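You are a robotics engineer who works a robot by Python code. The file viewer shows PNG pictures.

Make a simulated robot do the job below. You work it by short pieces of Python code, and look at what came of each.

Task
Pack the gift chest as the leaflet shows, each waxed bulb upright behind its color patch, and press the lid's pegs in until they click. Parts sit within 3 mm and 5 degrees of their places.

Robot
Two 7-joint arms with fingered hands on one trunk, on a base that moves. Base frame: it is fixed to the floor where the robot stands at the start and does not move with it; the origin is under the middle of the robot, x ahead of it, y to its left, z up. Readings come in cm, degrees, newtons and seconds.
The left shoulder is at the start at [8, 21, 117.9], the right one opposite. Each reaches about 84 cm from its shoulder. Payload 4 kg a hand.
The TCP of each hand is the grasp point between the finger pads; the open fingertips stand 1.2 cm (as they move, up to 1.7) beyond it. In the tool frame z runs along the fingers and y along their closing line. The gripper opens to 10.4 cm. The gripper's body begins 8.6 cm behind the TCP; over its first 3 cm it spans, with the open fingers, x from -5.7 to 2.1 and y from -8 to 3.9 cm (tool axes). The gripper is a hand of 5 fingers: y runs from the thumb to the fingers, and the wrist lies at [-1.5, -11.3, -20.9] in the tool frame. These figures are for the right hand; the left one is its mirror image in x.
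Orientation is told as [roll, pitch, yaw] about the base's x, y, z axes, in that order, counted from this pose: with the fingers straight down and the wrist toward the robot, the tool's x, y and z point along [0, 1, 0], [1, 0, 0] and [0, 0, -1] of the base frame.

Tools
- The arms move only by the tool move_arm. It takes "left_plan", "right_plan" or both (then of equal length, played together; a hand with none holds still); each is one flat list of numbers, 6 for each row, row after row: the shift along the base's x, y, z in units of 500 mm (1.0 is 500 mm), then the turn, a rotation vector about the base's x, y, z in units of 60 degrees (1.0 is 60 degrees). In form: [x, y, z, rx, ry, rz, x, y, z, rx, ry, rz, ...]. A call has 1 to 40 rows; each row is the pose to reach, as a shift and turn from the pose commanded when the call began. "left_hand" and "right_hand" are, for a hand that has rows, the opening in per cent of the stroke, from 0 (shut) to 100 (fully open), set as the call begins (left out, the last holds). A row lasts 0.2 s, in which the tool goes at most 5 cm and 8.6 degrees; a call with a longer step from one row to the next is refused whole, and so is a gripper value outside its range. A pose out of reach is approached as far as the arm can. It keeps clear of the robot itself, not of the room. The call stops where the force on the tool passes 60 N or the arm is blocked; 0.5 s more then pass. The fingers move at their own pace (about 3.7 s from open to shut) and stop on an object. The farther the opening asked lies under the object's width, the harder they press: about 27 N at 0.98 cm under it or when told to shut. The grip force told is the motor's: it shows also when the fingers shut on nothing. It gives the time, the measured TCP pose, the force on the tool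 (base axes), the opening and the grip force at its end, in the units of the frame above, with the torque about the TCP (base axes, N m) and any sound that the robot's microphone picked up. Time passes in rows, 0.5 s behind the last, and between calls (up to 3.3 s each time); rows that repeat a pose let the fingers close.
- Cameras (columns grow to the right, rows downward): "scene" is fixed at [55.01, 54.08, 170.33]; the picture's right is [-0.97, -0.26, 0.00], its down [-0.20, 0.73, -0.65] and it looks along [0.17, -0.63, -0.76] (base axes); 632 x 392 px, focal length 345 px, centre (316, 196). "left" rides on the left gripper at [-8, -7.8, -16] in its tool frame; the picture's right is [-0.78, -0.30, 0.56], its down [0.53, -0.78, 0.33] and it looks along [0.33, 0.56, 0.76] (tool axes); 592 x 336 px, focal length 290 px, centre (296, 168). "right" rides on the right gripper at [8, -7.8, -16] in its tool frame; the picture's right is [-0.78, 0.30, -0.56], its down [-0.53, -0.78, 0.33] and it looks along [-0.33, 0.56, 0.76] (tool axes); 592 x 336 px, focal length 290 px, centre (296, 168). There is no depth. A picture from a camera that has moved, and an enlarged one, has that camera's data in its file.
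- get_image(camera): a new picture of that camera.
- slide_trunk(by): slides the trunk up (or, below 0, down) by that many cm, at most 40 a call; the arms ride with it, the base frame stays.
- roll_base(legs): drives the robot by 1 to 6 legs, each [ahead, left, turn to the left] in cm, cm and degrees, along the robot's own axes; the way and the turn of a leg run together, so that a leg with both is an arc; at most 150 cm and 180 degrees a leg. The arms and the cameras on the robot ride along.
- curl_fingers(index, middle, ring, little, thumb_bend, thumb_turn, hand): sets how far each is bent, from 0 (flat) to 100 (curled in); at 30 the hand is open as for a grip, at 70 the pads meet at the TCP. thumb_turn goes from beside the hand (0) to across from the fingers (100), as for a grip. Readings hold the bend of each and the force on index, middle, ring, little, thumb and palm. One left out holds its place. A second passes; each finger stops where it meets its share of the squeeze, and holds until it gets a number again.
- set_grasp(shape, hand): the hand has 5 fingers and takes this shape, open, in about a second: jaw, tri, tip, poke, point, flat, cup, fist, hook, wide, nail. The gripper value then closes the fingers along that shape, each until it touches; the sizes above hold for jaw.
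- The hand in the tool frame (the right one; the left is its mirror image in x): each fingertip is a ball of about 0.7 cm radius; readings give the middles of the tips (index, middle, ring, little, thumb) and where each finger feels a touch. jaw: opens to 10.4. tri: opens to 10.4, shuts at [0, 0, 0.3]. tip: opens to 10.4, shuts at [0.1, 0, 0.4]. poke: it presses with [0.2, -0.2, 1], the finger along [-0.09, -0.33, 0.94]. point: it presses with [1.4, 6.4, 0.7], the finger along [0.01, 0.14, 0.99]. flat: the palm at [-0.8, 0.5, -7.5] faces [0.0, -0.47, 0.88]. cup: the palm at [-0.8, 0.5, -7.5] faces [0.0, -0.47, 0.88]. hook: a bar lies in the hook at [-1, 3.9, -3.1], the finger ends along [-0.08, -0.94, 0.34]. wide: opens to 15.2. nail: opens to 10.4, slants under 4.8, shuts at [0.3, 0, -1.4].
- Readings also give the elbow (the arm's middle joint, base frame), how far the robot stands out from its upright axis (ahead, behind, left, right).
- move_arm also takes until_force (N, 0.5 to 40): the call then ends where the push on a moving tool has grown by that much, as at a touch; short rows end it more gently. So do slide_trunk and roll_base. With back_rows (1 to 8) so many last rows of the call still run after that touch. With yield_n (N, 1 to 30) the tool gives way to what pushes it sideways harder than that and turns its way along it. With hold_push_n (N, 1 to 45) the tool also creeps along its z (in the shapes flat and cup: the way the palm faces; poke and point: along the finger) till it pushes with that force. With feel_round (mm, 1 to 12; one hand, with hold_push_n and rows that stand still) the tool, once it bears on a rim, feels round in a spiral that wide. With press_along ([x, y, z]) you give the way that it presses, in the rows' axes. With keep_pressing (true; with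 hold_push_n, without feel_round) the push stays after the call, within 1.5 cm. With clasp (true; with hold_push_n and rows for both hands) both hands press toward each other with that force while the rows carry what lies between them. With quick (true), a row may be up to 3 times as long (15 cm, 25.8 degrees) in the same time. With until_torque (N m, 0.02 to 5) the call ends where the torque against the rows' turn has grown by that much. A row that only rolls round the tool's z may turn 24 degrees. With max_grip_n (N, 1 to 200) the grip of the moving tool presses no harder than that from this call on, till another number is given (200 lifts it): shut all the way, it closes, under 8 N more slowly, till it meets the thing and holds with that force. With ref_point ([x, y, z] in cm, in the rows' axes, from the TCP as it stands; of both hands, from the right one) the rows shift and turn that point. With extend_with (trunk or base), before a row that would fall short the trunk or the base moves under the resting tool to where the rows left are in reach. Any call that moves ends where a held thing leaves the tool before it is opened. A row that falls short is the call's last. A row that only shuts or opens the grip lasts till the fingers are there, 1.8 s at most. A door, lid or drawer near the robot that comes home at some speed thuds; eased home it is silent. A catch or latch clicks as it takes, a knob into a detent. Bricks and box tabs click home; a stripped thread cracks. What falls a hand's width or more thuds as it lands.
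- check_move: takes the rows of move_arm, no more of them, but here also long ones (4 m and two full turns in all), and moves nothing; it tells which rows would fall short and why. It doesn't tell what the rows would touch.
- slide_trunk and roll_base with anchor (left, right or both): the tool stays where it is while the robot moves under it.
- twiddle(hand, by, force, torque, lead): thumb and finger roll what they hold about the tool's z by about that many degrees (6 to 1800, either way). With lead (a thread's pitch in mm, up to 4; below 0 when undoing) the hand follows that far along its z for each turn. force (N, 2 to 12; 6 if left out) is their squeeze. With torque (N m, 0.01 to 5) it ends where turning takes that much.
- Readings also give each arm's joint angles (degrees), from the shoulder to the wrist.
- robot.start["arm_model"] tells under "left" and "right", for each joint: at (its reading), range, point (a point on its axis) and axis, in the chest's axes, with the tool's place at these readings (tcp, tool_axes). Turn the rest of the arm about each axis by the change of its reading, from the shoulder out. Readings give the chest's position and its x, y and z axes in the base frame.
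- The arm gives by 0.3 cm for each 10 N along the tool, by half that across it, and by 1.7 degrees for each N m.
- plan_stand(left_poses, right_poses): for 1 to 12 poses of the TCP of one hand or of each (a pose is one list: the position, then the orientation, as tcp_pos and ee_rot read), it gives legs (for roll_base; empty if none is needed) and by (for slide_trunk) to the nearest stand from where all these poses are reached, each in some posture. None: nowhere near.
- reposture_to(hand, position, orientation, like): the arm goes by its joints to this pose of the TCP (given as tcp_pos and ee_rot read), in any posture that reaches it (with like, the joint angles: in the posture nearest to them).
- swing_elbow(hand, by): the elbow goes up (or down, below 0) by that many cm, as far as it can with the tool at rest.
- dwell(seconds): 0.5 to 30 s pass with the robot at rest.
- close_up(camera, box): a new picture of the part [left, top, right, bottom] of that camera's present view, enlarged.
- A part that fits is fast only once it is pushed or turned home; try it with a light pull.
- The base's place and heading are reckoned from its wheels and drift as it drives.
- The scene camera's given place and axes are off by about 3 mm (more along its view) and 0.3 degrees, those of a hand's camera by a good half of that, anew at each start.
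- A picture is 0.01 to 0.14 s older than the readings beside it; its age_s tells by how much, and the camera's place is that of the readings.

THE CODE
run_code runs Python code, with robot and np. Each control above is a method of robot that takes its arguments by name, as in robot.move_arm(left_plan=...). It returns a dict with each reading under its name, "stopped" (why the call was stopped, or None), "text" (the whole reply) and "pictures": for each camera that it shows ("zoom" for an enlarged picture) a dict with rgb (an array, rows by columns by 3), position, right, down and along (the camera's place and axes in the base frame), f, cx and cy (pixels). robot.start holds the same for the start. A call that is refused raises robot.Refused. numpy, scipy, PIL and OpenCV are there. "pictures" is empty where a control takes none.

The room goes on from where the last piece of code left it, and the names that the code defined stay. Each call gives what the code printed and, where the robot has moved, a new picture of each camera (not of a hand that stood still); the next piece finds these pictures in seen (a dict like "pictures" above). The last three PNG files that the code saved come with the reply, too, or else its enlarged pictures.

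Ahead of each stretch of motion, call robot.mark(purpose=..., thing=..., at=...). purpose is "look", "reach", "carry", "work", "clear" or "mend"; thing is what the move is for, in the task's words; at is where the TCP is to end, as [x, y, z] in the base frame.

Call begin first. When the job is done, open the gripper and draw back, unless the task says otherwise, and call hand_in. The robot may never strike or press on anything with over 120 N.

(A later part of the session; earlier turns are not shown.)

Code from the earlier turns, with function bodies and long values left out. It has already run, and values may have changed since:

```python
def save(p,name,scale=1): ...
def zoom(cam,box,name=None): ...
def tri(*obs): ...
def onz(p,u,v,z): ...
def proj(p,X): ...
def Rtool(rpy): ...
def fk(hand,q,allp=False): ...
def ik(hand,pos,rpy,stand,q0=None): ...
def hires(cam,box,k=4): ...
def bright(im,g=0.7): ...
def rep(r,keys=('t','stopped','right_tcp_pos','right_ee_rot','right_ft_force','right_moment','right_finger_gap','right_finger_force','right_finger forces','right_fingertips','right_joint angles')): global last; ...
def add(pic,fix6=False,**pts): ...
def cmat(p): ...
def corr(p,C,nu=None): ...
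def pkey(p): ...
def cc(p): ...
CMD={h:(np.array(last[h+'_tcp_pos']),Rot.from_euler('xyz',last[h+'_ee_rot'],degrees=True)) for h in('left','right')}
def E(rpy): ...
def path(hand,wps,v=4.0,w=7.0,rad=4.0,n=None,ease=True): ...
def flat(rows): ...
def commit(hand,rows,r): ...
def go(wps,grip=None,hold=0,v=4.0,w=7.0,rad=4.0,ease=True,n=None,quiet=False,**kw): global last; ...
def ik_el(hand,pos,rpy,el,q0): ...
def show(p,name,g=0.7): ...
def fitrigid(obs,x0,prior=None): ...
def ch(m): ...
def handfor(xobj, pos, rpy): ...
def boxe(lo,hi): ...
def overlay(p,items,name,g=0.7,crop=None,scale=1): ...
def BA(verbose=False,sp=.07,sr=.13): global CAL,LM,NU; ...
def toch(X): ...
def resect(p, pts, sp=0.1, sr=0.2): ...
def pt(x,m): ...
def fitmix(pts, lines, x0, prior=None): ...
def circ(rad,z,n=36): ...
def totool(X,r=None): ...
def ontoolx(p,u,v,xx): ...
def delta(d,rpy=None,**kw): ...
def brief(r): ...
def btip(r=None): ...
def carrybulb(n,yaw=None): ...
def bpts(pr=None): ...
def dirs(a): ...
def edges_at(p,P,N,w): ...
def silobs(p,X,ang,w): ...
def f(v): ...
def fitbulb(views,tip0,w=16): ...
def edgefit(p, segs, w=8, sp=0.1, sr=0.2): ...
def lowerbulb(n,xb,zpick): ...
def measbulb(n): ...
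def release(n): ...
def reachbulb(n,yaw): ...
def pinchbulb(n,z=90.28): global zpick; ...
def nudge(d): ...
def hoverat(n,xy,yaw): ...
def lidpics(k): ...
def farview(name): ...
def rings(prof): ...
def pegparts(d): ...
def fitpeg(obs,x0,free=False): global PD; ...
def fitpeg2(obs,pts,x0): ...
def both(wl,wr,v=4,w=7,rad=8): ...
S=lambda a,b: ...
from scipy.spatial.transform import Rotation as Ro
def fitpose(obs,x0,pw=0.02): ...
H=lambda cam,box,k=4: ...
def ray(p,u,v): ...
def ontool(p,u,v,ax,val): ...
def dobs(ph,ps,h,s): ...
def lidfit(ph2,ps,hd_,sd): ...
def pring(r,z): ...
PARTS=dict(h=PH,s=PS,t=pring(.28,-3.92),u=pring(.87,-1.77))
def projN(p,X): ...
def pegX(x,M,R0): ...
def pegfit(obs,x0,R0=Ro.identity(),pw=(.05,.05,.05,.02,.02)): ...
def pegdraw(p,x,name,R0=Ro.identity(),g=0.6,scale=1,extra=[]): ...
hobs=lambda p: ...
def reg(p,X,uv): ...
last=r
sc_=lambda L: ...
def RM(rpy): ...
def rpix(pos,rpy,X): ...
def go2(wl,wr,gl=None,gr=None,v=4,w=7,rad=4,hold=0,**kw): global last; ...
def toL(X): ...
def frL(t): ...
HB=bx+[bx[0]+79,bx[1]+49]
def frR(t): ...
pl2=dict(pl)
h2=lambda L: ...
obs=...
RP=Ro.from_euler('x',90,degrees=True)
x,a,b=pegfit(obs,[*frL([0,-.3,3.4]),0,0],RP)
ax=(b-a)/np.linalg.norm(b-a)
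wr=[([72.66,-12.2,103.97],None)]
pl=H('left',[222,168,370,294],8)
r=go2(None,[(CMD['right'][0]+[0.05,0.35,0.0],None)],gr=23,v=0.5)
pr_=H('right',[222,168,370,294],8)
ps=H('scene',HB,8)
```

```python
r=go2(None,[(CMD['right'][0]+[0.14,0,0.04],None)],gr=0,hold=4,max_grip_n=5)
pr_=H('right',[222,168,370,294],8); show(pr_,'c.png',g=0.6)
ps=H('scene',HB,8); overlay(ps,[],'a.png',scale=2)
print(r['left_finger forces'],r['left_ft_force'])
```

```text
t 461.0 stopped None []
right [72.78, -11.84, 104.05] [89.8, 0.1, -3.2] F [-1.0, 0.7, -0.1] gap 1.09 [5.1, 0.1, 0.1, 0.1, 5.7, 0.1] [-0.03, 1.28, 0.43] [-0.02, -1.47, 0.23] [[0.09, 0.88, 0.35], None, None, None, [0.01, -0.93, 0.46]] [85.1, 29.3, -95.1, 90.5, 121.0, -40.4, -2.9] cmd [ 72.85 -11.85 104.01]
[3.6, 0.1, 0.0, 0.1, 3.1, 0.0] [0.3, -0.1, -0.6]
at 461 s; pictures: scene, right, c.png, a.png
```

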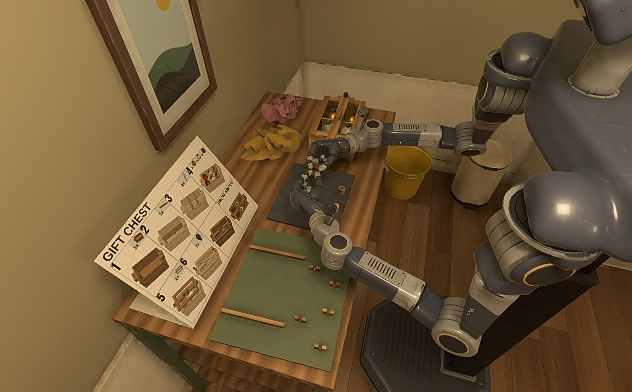

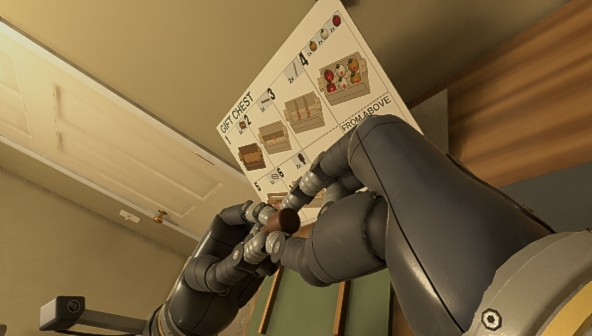

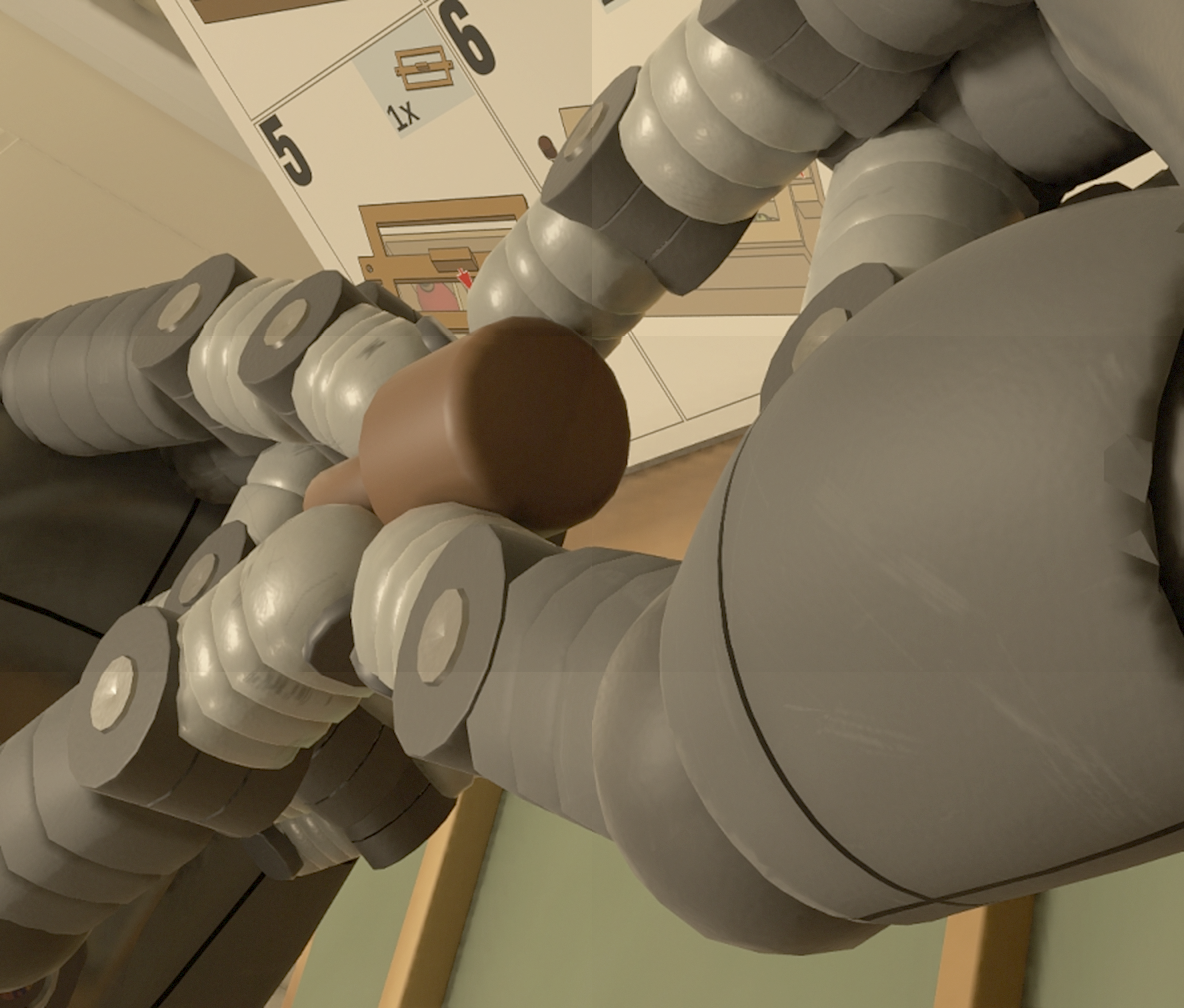

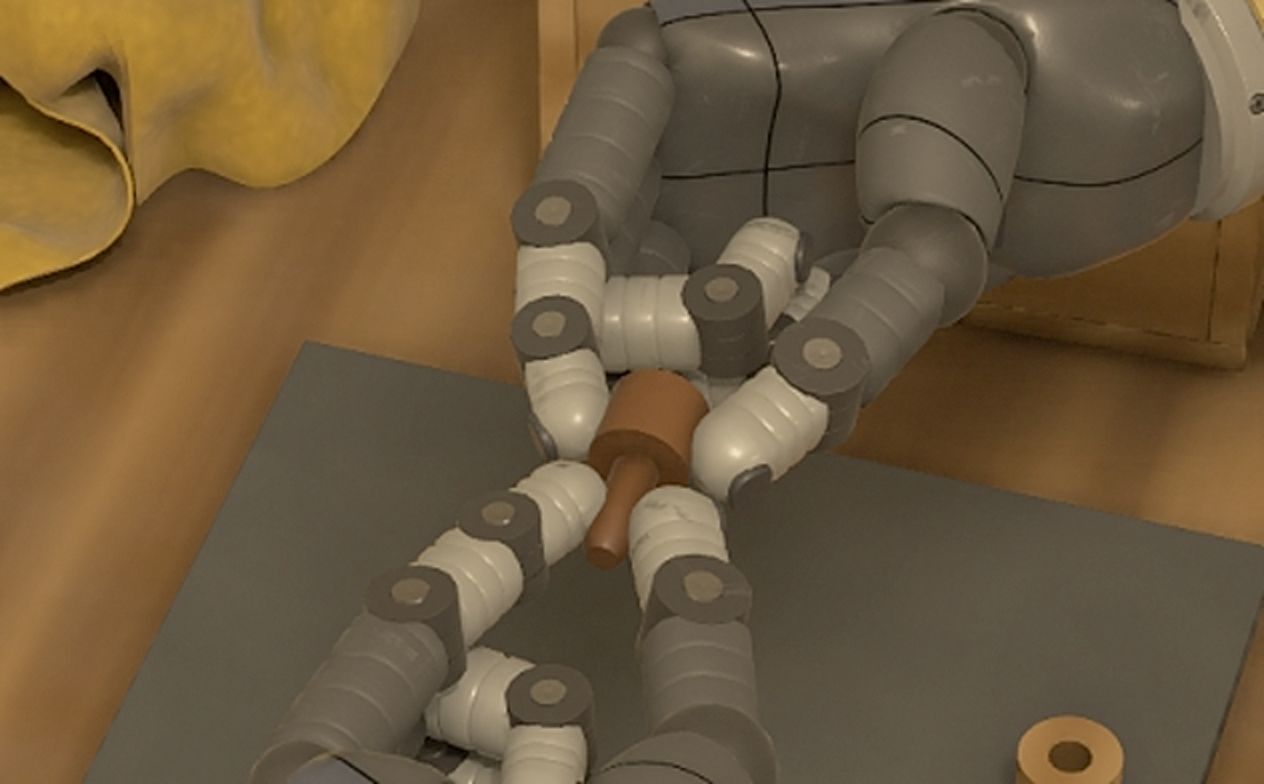

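```python
r=go2(None,None,gl=24,hold=1)
print(r['right_finger forces'],r['right_touch'])
assert r['right_finger forces'][0]>3 and r['left_finger_gap']>1.8
HN=ch([0.03,13.45,0.8]); hp=HN+[0,0.05,4.3]
robot.mark(purpose="carry", thing="peg", at=[float(HN[0]),float(HN[1]),95.4])
wl=[([73,-2,104],None),([56,32,104],[-30,0,8])]
wr=[([72.9,-15,104],[87,0,-4]),(hp+[0,0,6],[0,0,-45]),(hp,None)]
go2(wl,wr,v=3.5,w=6,rad=2.5,check=True)
pr_=H('right',[222,168,370,294],8); show(pr_,'c.png',g=0.6)
```

```text
t 462.6 stopped None []
left [72.91, -9.15, 104.05] [-90.2, 0.0, -0.1] F [-0.4, 0.0, -0.1] gap 2.37 [0.0, 0.1, 0.0, 0.1, 0.0, 0.0] [-0.01, 2.03, 0.46] [0.02, -1.99, 0.32] None [16.5, 6.6, -32.8, 89.0, 87.8, -36.6, 7.3] cmd [ 73.  -9. 104.]
[5.3, 0.0, 0.1, 0.0, 5.5, 0.0] [[0.06, 0.84, 0.41], None, None, None, [0.0, -0.89, 0.41]]
20 every row is in reach
left fingertips at the last pose, as now bent (base frame): [[57.9, 32.0, 103.7], [55.1, 35.0, 107.8], [54.5, 36.8, 107.6], [54.3, 38.1, 107.5], [54.0, 31.5, 103.8]]
right fingertips at the last pose, as now bent (base frame): [[75.3, -38.2, 97.2], [73.6, -37.6, 103.3], [72.3, -38.7, 104.0], [71.3, -39.4, 104.5], [73.4, -36.2, 97.3]]
at 463 s; pictures: scene, left, c.png
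```

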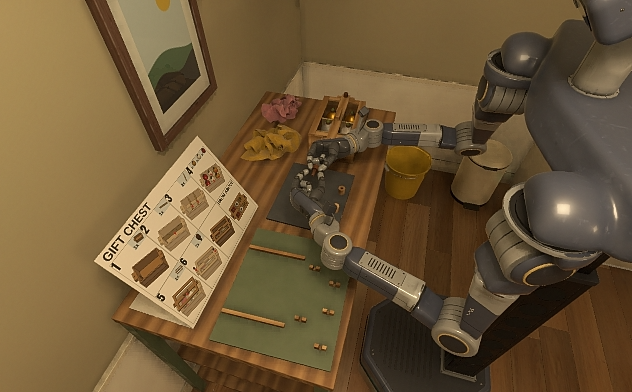

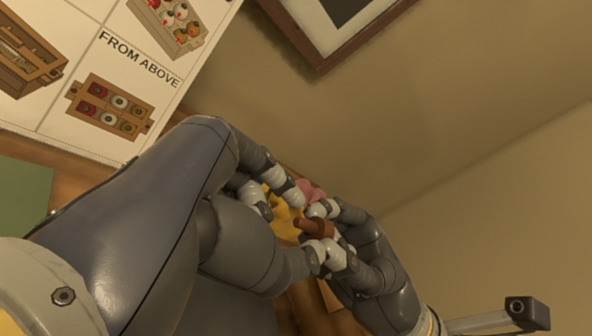

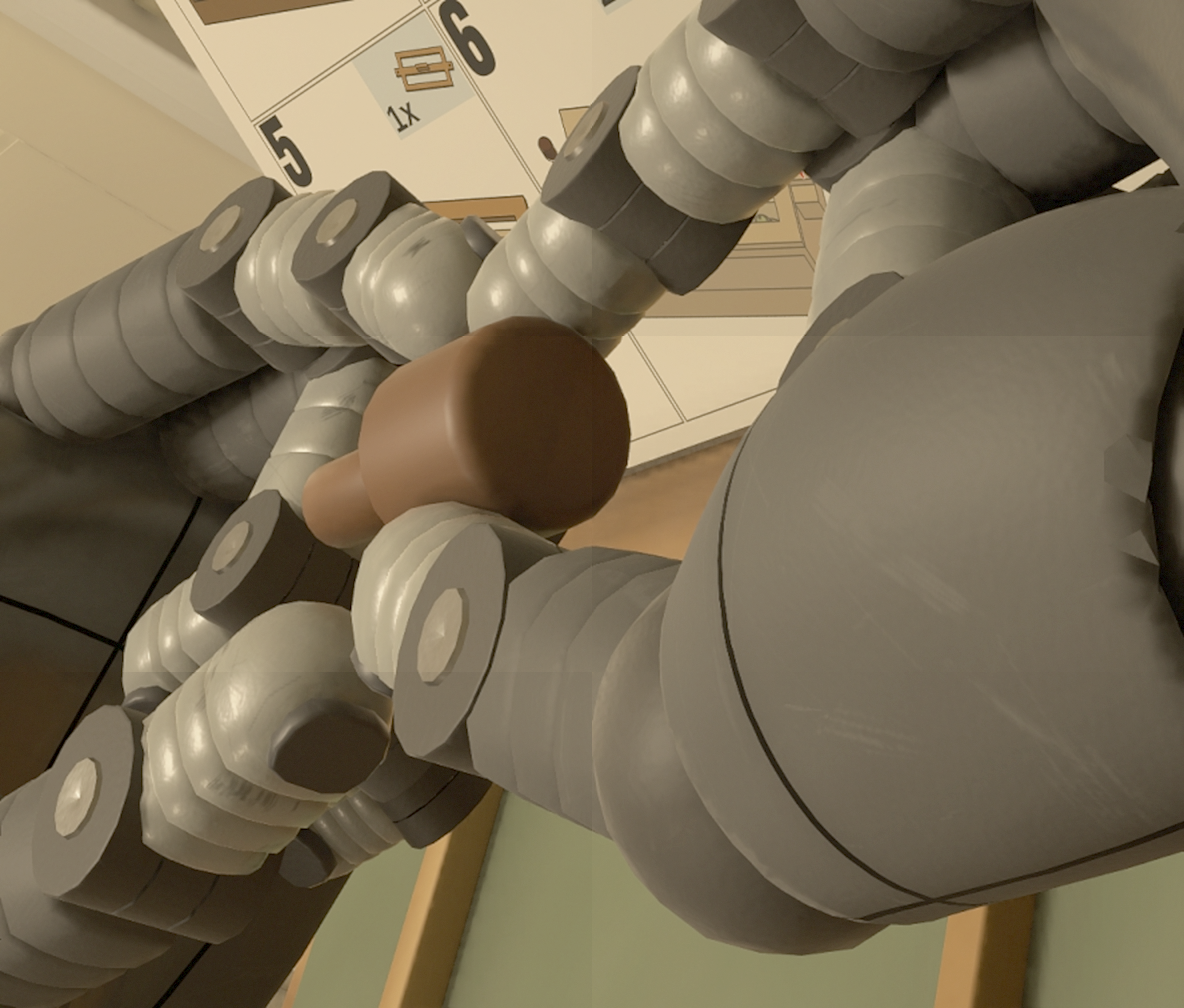

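```python
r=go2(wl,wr,gl=60,v=3.5,w=6,rad=2.5)
ph=H('right',[222,168,370,294],8); show(ph,'b.png',g=0.55)
ps=H('scene',[296,108,375,157],8); overlay(ps,[],'a.png',crop=(170,90,390,290),scale=5)
print(projN(ph,np.array([HN])),(projN(ps,np.array([HN]))-[170,90])*5)
```

```text
t 467.7 stopped None []
left [56.07, 31.7, 103.97] [-30.3, -0.2, 8.0] F [-0.2, -0.2, -0.8] gap 6.52 [0.0, 0.0, 0.0, 0.0, 0.0, 0.1] [-0.01, 3.87, 0.47] [-0.08, -3.93, 0.27] None [79.3, 15.4, -17.1, 120.1, 59.4, -115.3, -7.4] cmd [ 56.  32. 104.]
right [74.46, -37.28, 97.86] [0.1, 0.0, -45.0] F [-0.8, 0.0, -0.4] gap 1.07 [5.2, 0.0, 0.0, 0.1, 5.2, 0.1] [-0.03, 1.28, 0.43] [-0.02, -1.47, 0.23] [[0.11, 0.88, 0.38], None, None, None, [-0.02, -0.91, 0.44]] [59.1, 92.2, -112.1, 99.3, 48.7, -69.3, 99.9] cmd [ 74.46 -37.23  97.51]
[[291.55476272 536.88063159]] [[536.36670381 796.79489683]]
at 468 s; pictures: scene, right, left, b.png, a.png
```

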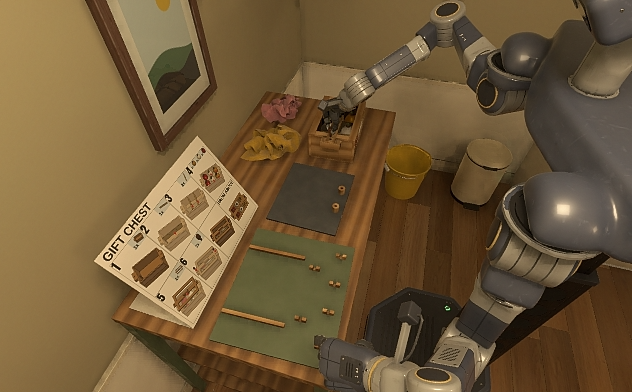

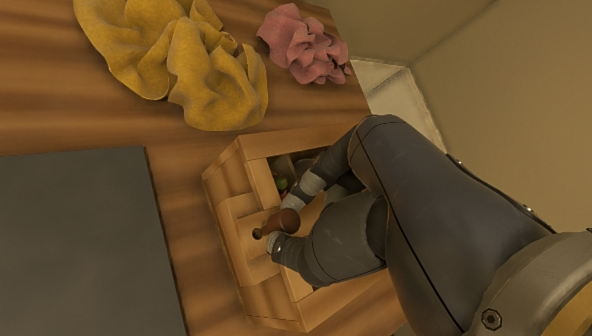

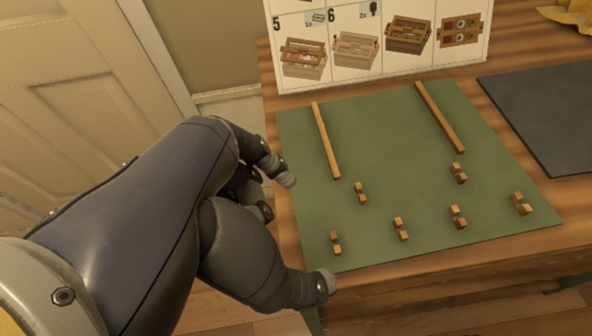

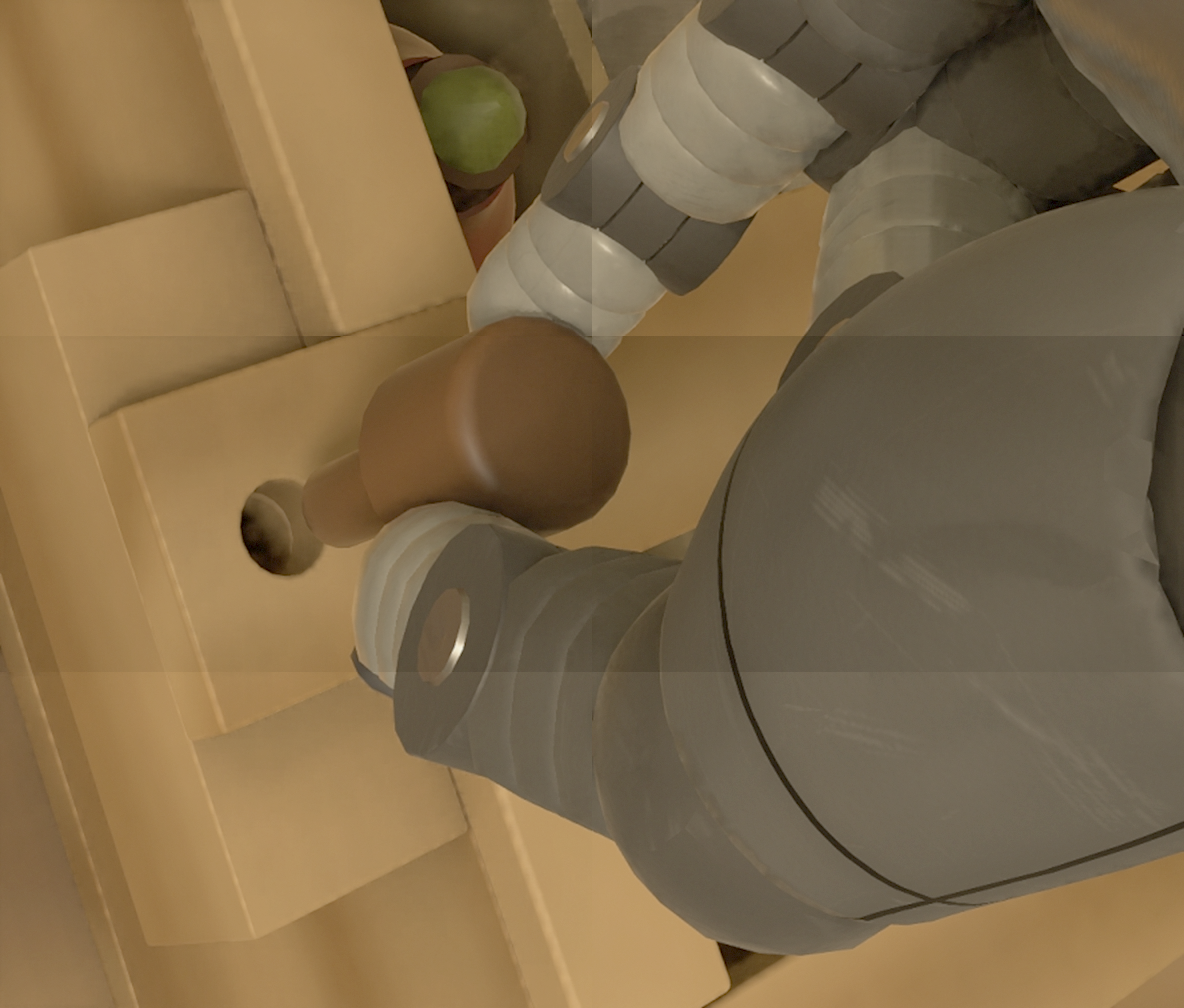

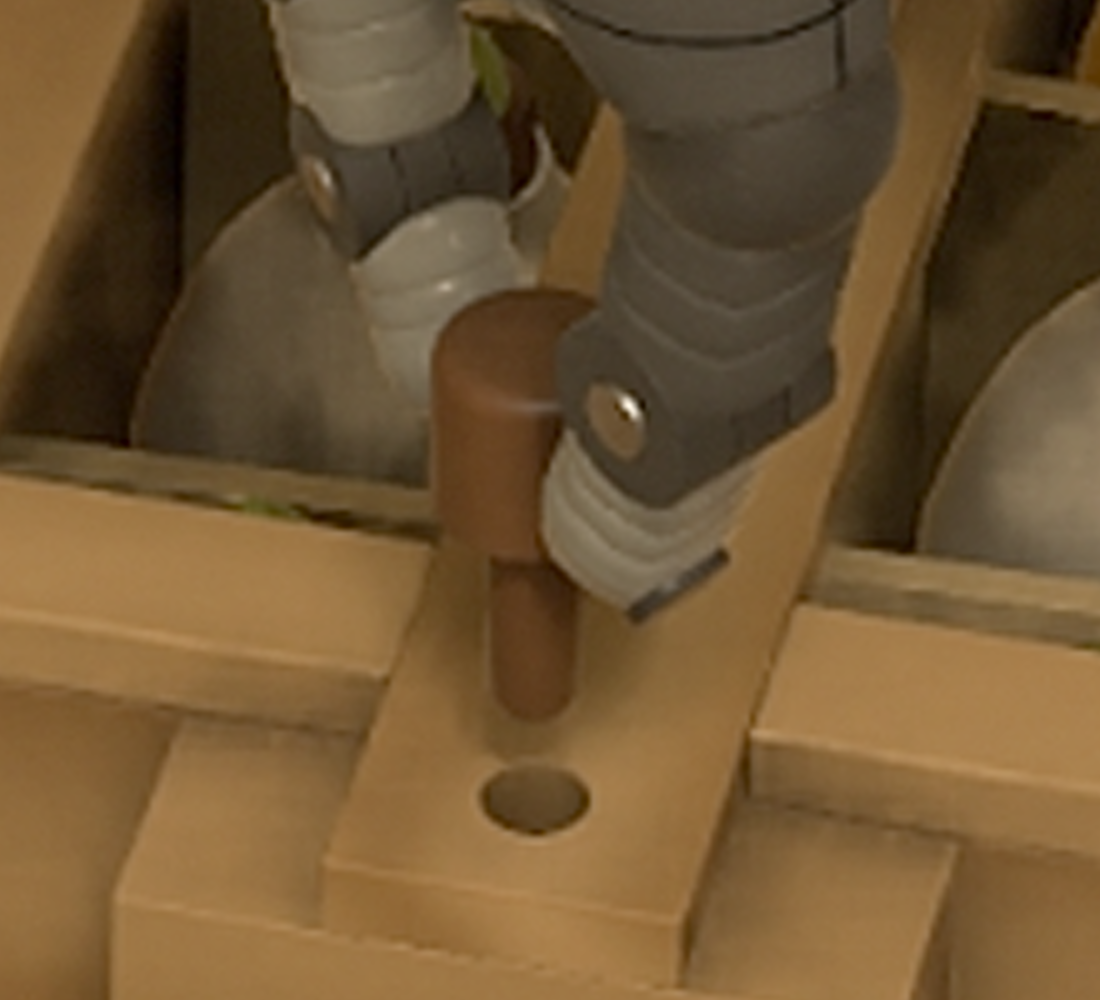

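```python
PH=np.vstack([pring(.66,0),pring(.76,-.025),pring(.83,-.08),pring(.875,-.22),pring(.875,-1.75)]); PARTS['h']=PH
ph2=reg(ph,HN,(282.5,527)); ps2=reg(ps,HN,(170+535/5,90+798/5))
sc_=lambda L:[(170+u/5,90+v/5) for u,v in L]
T=np.array(last['right_tcp_pos'])
obs=[(ph2,'h',[(528,316),(585,338),(620,380),(631,430),(618,485),(578,522),(455,341),(395,370),(368,405),(359,450),(367,497)],.5),(ph2,'s',[(345,456),(322,467),(306,484),(303,503),(313,533),(342,548),(368,541)],.5),
(ps2,'h',sc_([(535,288),(432,370),(436,500),(490,558)]),2),(ps2,'s',sc_([(490,580),(491,680),(533,722),(575,685),(578,610)]),2)]
x,a,b=pegfit(obs,[T[0],T[1],T[2]+0.35,0,0],pw=(.1,.1,10,.05,.05))
print('tip-hole',np.round(b-HN,2),'top-hole',np.round(a-HN,2),totool(a),totool(b))
pegdraw(ph2,x,'b.png',extra=[HN+pring(.485,0),HN+pring(.485,-.8)])
```

```text
reg [-9.1 -9.9]
reg [-0.3  0.2]
res [ 0.6 -0.7  0.1 -0.4  0.1  0.   0.8  1.3 -0.4 -1.1 -0.3 -0.3 -0.6 -0.1
 -0.2  0.5  0.7  0.8 -2.5 -0.3 -1.5 -1.  -0.3 -0.6 -1.1 -2.6 -1.5] sd [0.01 0.03 0.03 0.33 0.2 ]
top [ 74.61 -37.26  98.18] tip [ 74.48 -37.26  94.26] tilt [-0.   1.9]
tip-hole [0.02 0.03 1.05] top-hole [0.15 0.03 4.97] [ 0.13  0.09 -0.32] [ 0.03 -0.    3.6 ]
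at 468 s; pictures: b.png
```

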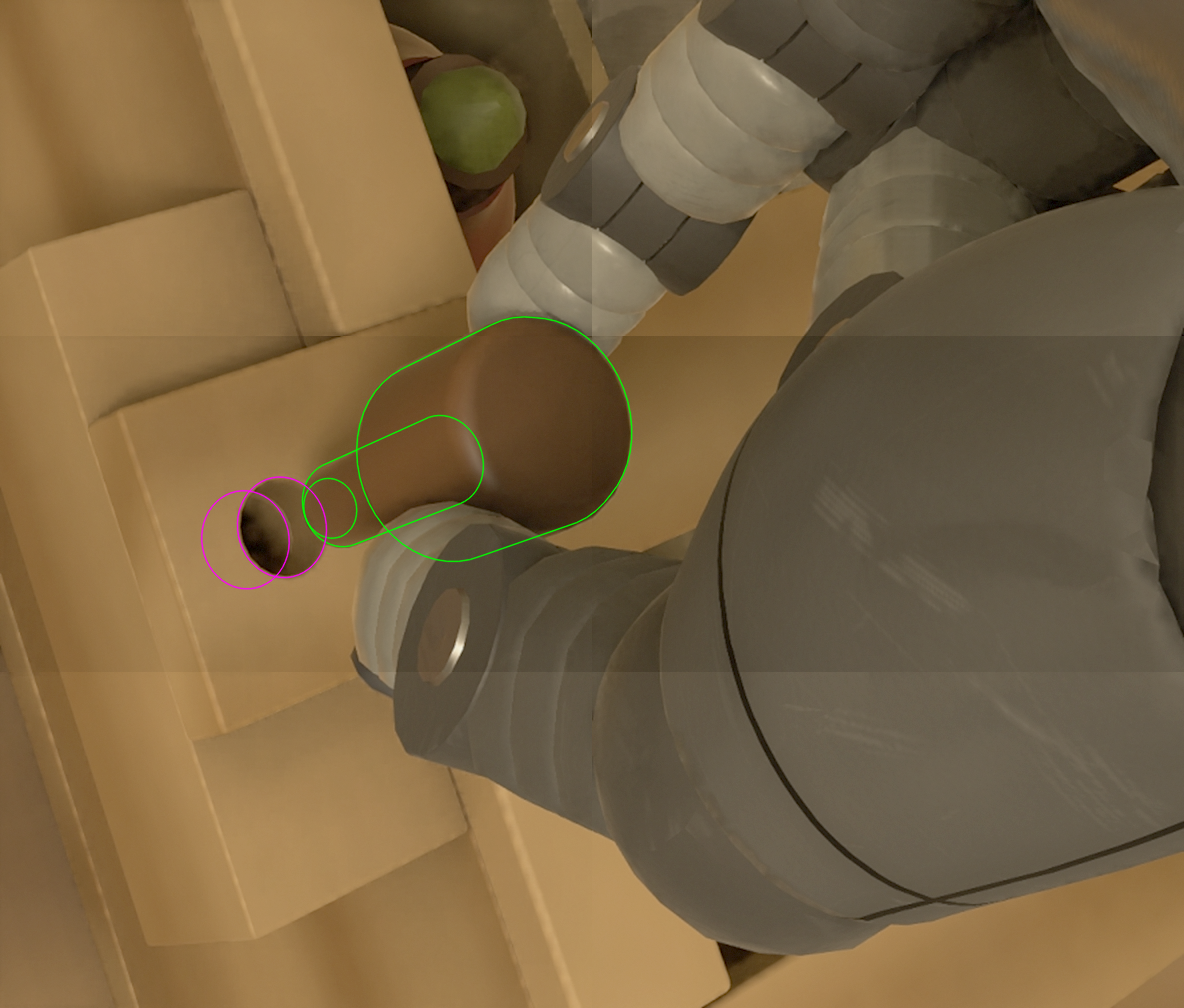

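```python
c=CMD['right'][0].copy(); Rn=Ro.from_rotvec(np.radians([0,-1.8,0]))*CMD['right'][1]
r=go([(c+[-0.14,-0.03,-0.68],Rn)],v=0.3,w=1.5,quiet=True); print(r['right_tcp_pos'],r['right_ft_force'])
ph=H('right',[222,168,370,294],8); overlay(ph,[],'b.png',g=0.55,crop=(100,250,750,750))
ps=H('scene',[296,108,375,157],8); overlay(ps,[],'a.png',crop=(200,130,360,290),scale=5)
```

```text
[74.26, -37.29, 97.1] [0.1, -0.2, 0.4]
at 469 s; pictures: scene, right, b.png, a.png
```

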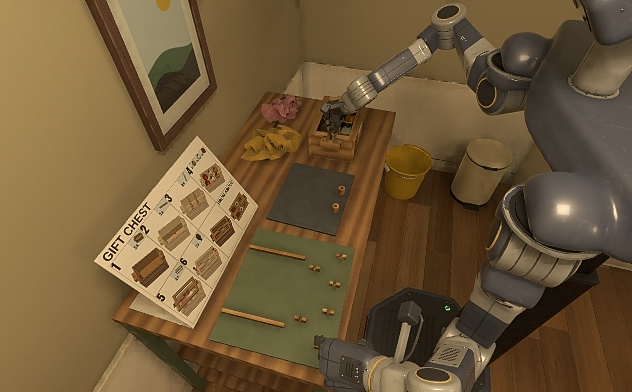

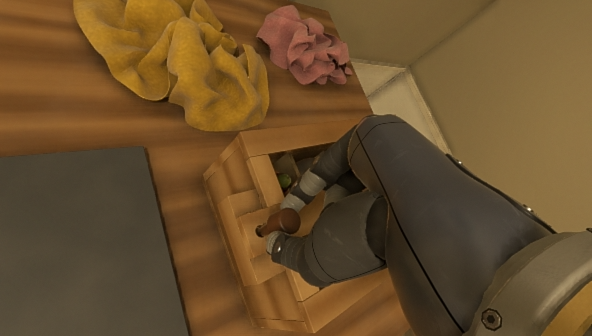

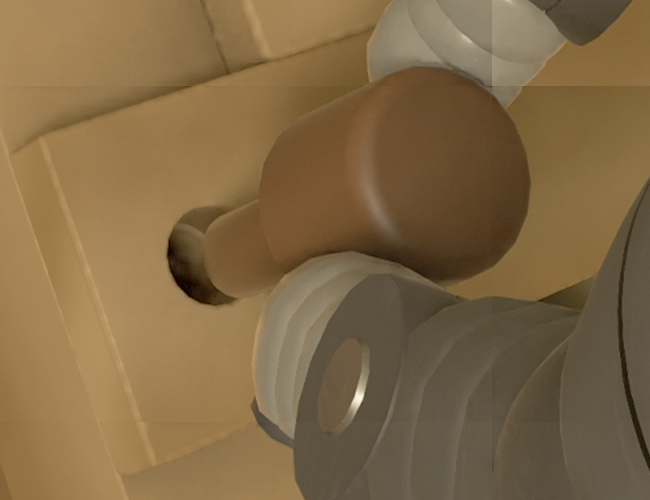

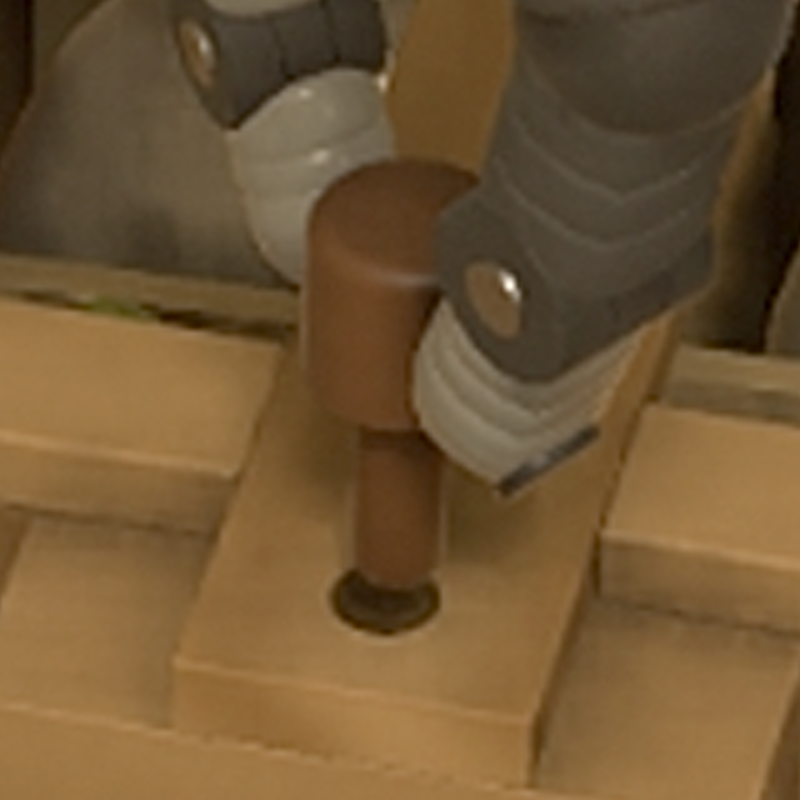

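```python
c=CMD['right'][0].copy(); c_ins=c+[0.09,0.02,0]
r=go([(c_ins+[0,0,-0.1],None),(c_ins+[0,0,-2.3],None)],v=0.25,rad=0.05,until_force=3,hold=1)
if r['stopped']: CMD['right']=(np.r_[c_ins[:2],r['right_tcp_pos'][2]],CMD['right'][1])
ph=H('right',[222,168,370,294],8); overlay(ph,[],'b.png',g=0.55,crop=(100,250,750,750))
ps=H('scene',[296,108,375,157],8); overlay(ps,[],'a.png',crop=(200,130,360,290),scale=5)
```

```text
t 471.4
stopped stopped in row 9 (right hand): the force on the tool changed by as much as was asked; the commanded pose now lies on the row's line, as far along as the tool got
right_tcp_pos [74.37, -37.28, 95.87]
right_ee_rot [1.2, -0.9, -45.0]
right_ft_force [-0.6, -0.5, -0.8]
right_moment [0.01, -0.01, 0.02]
right_finger_gap 1.04
right_finger_force 5.0
right_finger forces [5.5, 0.0, 0.0, 0.0, 5.4, 0.0]
right_fingertips [[-0.03, 1.28, 0.43], [-0.81, -0.38, -5.68], [-2.56, -0.57, -6.42], [-3.65, -0.69, -6.95], [-0.09, -1.54, 0.32]]
right_joint angles [59.7, 88.8, -114.1, 99.1, 43.2, -68.0, 102.7]
* right_touch [[0.1, 0.76, 0.4], None, None, None, [-0.06, -0.88, 0.45]]
* right joints allow a turn about the tool's z of [110.0, -40.0]
* stopped in row 9 (right hand) the force on the tool changed by as much as was asked; the commanded pose now lies on the row's line, as far along as the tool got
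cmd [ 74.37 -37.28  95.87] [  1.27  -1.27 -45.01]
at 471 s; pictures: scene, right, b.png, a.png
```

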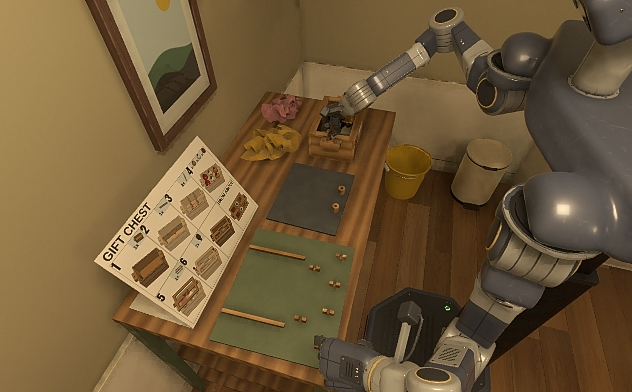

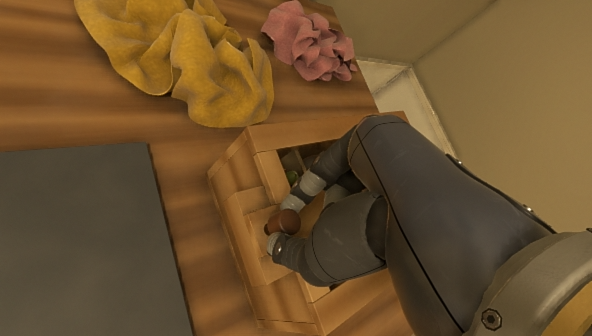

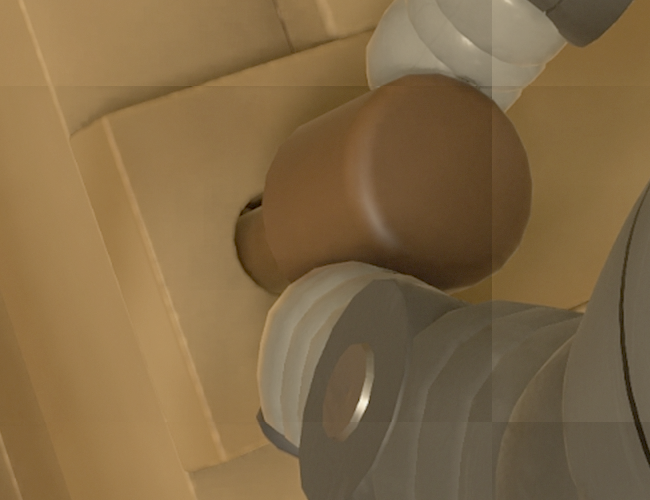

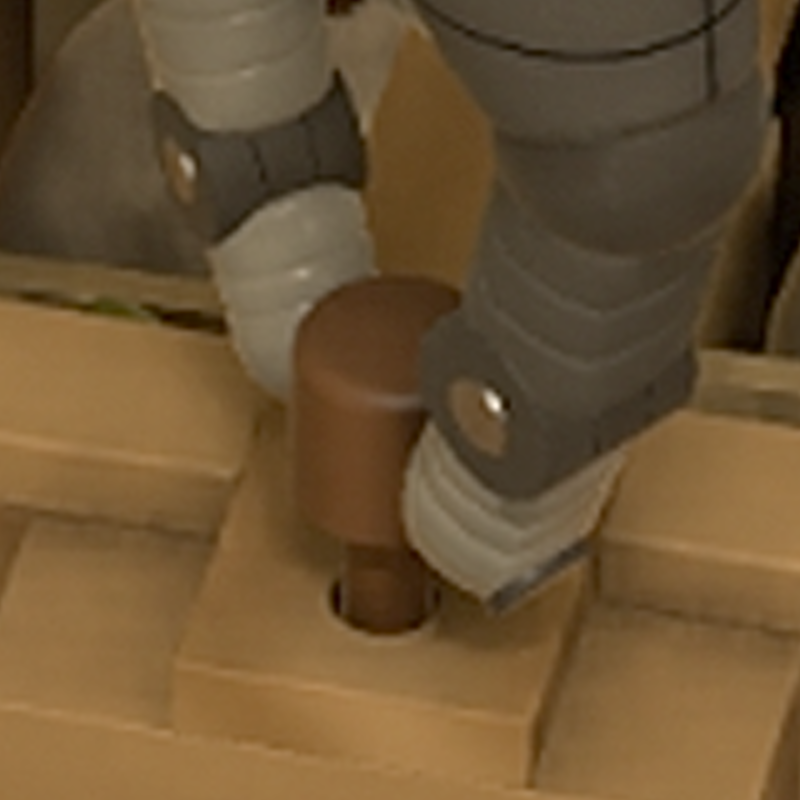

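```python
r=go([],grip=26,quiet=True)
robot.mark(purpose="work", thing="peg", at=[float(HN[0]),float(HN[1]),95.7])
c=CMD['right'][0].copy()
off=RM([4,-16,-45])@np.array([0.19,-0.02,0.38]); tg=np.r_[HN[:2]+[-0.02,0],96.15+0.68]-off; print(off,tg)
r=go([(c+[0,0,2.1],None),(np.r_[tg[:2],99.8],[4,-16,-45])],v=2,w=7,rad=1,quiet=True)
r=robot.set_grasp(shape='poke',hand='right')
r=go([(tg+[0,0,0.25],None)],v=1.0,quiet=True); print(r['right_tcp_pos'],r['right_fingertips'][0],frR(r['right_fingertips'][0])-HN)
ph=H('right',[222,168,370,294],8); overlay(ph,[],'b.png',g=0.55,crop=(100,250,750,750))
ps=H('scene',[296,108,375,157],8); overlay(ps,[],'a.png',crop=(200,130,360,290),scale=5)
```

```text
[ 0.21047261  0.09506063 -0.35716209] [ 74.22918952 -37.37739509  97.18716209]
[74.2, -37.46, 97.32] [0.32, 0.12, 0.25] [ 0.10431612 -0.06585278  3.92274753]
at 477 s; pictures: scene, right, b.png, a.png
```

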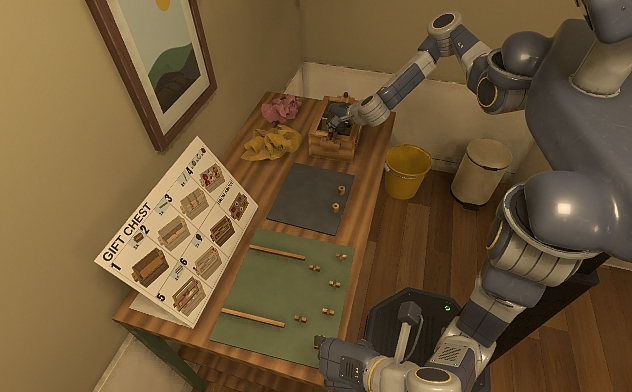

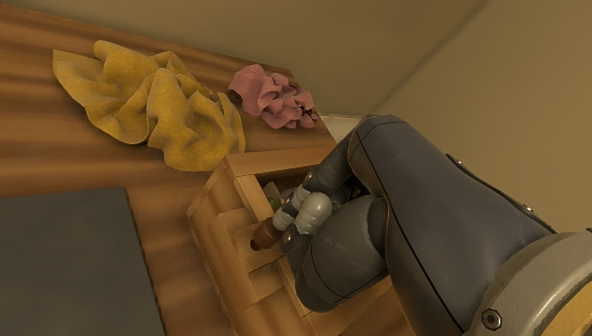

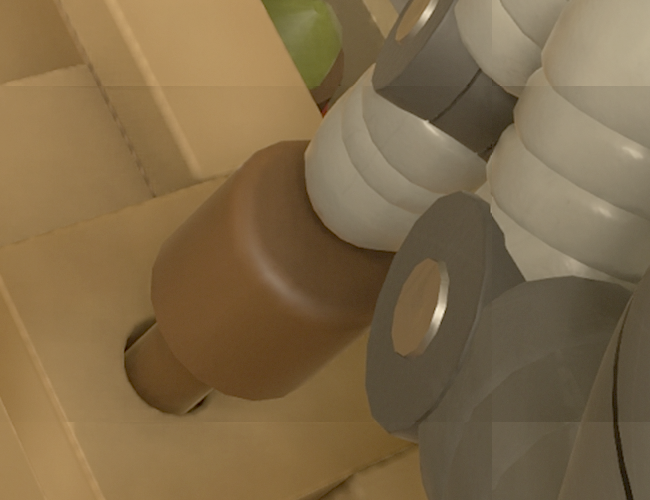

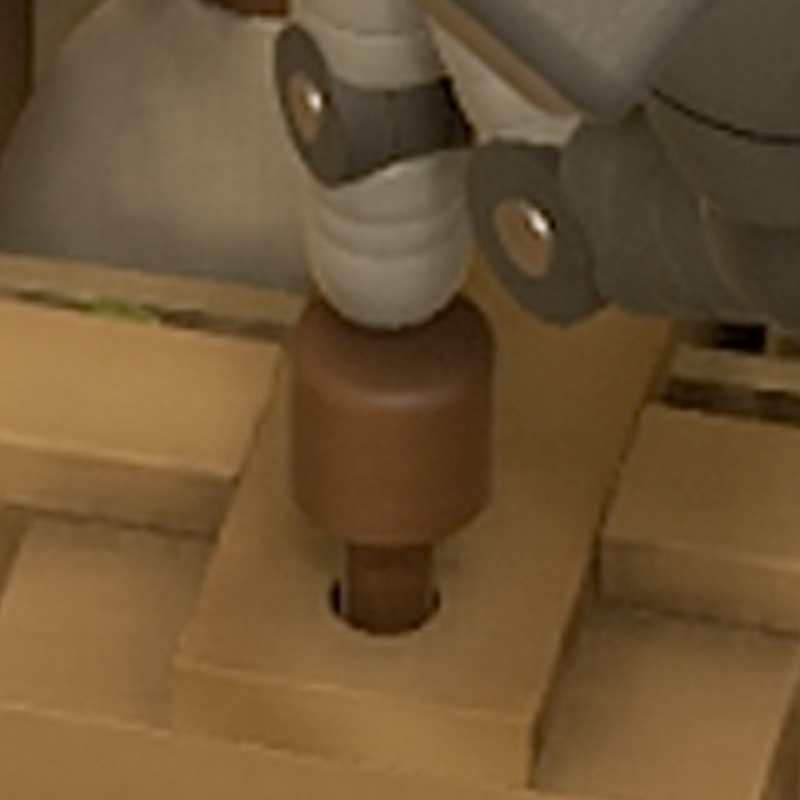

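```python
c=CMD['right'][0].copy()
r=go([(c+[0,0.05,-0.3],None),([c[0],c[1]+0.05,94.68],None)],v=0.2,rad=0.1,until_force=28,hold=1)
ph=H('right',[222,168,370,294],8); overlay(ph,[],'b.png',g=0.55,crop=(100,250,750,750))
ps=H('scene',[296,108,375,157],8); overlay(ps,[],'a.png',crop=(200,130,360,290),scale=5)
```

```text
t 481.3
stopped None
right_tcp_pos [74.33, -37.58, 95.67]
right_ee_rot [4.3, -17.0, -45.5]
right_ft_force [-1.3, -1.8, 21.0]
right_moment [-0.03, -0.13, 0.0]
right_finger_gap 0.02
right_finger_force 0.0
right_finger forces [20.5, 0.0, 0.1, 0.0, 0.1, 0.0]
right_fingertips [[0.18, -0.09, 0.29], [-0.98, -0.36, -4.59], [-2.47, -0.69, -5.43], [-3.65, -0.87, -6.15], [0.54, -0.23, -4.15]]
right_joint angles [59.4, 83.7, -121.5, 105.0, 17.5, -75.6, 119.8]
* right_touch [[0.29, 0.26, 0.93], None, None, None, None]
* right joints allow a turn about the tool's z of [90.0, -360.0]
* heard snap
cmd [ 74.23 -37.33  94.68] [  4. -16. -45.]
at 481 s; pictures: scene, right, b.png, a.png
```

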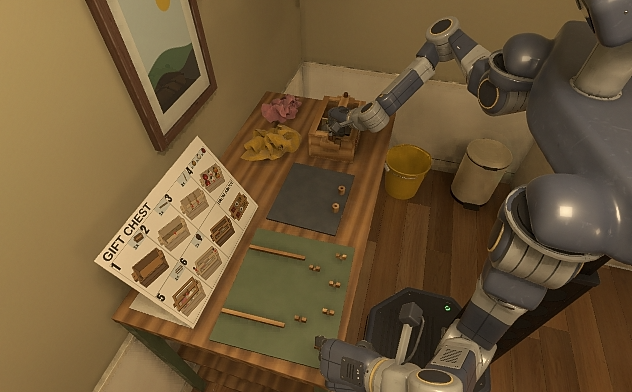

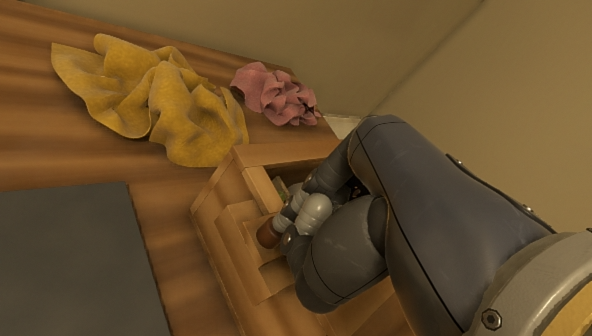

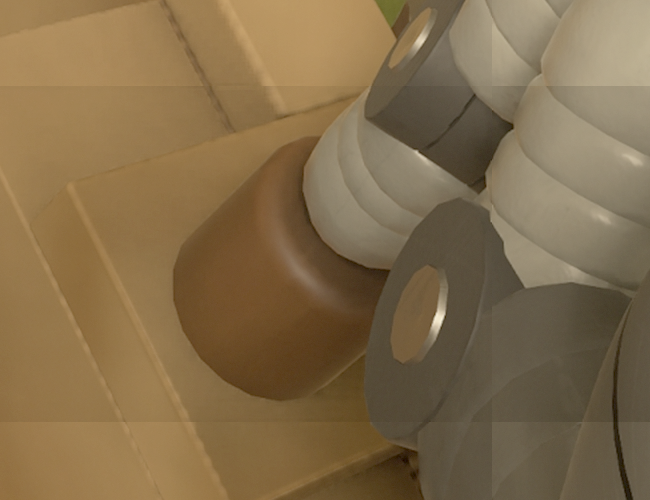

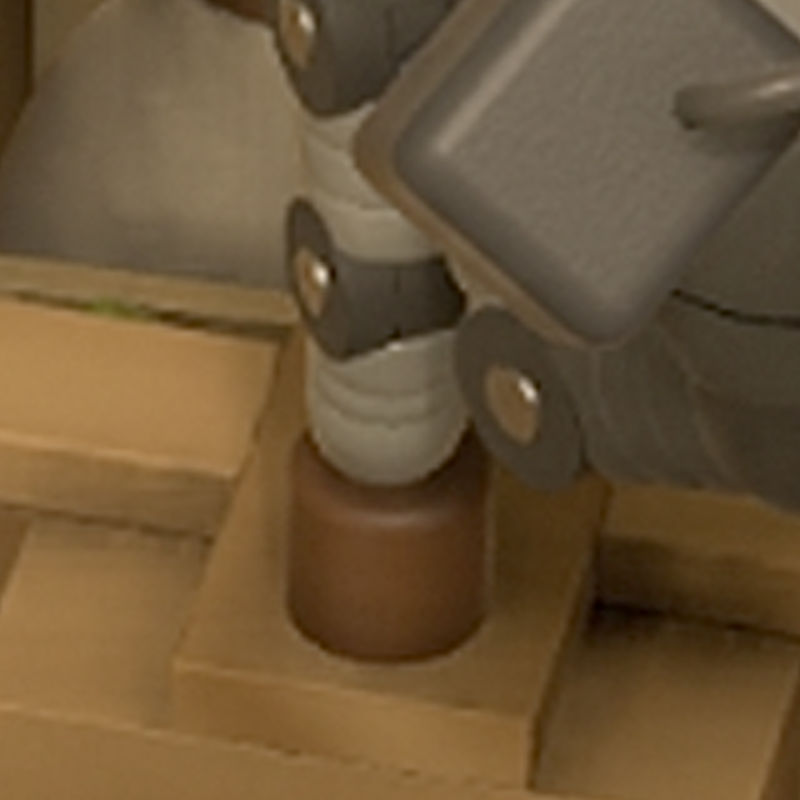

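```python
robot.mark(purpose="reach", thing="lid", at=[74.7,-50.8,94.75])
c=CMD['right'][0].copy()
r=go([([c[0],c[1],98],None),([74.3,-41,101],[3,-11,-36])],v=2.5,rad=1.2,quiet=True)
r=robot.set_grasp(shape='tri',hand='right')
r=go([([74.72,-50.8,99.5],[0,-2.5,0.7]),([74.72,-50.8,94.75],None)],grip=30,v=1.4,w=4,rad=2)
ph=H('right',[0,0,444,336],4); show(ph,'b.png',g=0.6)
ps0=H('scene',[298,78,377,176],8); overlay(ps0,[],'a.png',crop=(0,0,632,700),scale=2)
```

```text
t 490.0
stopped None
right_tcp_pos [74.57, -50.74, 94.6]
right_ee_rot [-0.1, -2.8, 0.5]
right_ft_force [0.6, 0.4, -0.5]
right_moment [0.01, -0.02, -0.01]
right_finger_gap 3.14
right_finger_force 0.1
right_finger forces [0.0, 0.0, 0.1, 0.1, 0.0, 0.0]
right_fingertips [[0.92, 2.24, 0.46], [-0.88, 2.31, 0.32], [-2.47, -0.69, -5.43], [-3.59, -0.79, -6.03], [-0.02, -2.28, 0.25]]
right_joint angles [81.8, 55.5, -73.1, 76.7, 62.3, -57.3, -15.6]
* right joints allow a turn about the tool's z of [170.0, -90.0]
cmd [ 74.72 -50.8   94.75] [-0.  -2.5  0.7]
at 490 s; pictures: scene, right, b.png, a.png
```

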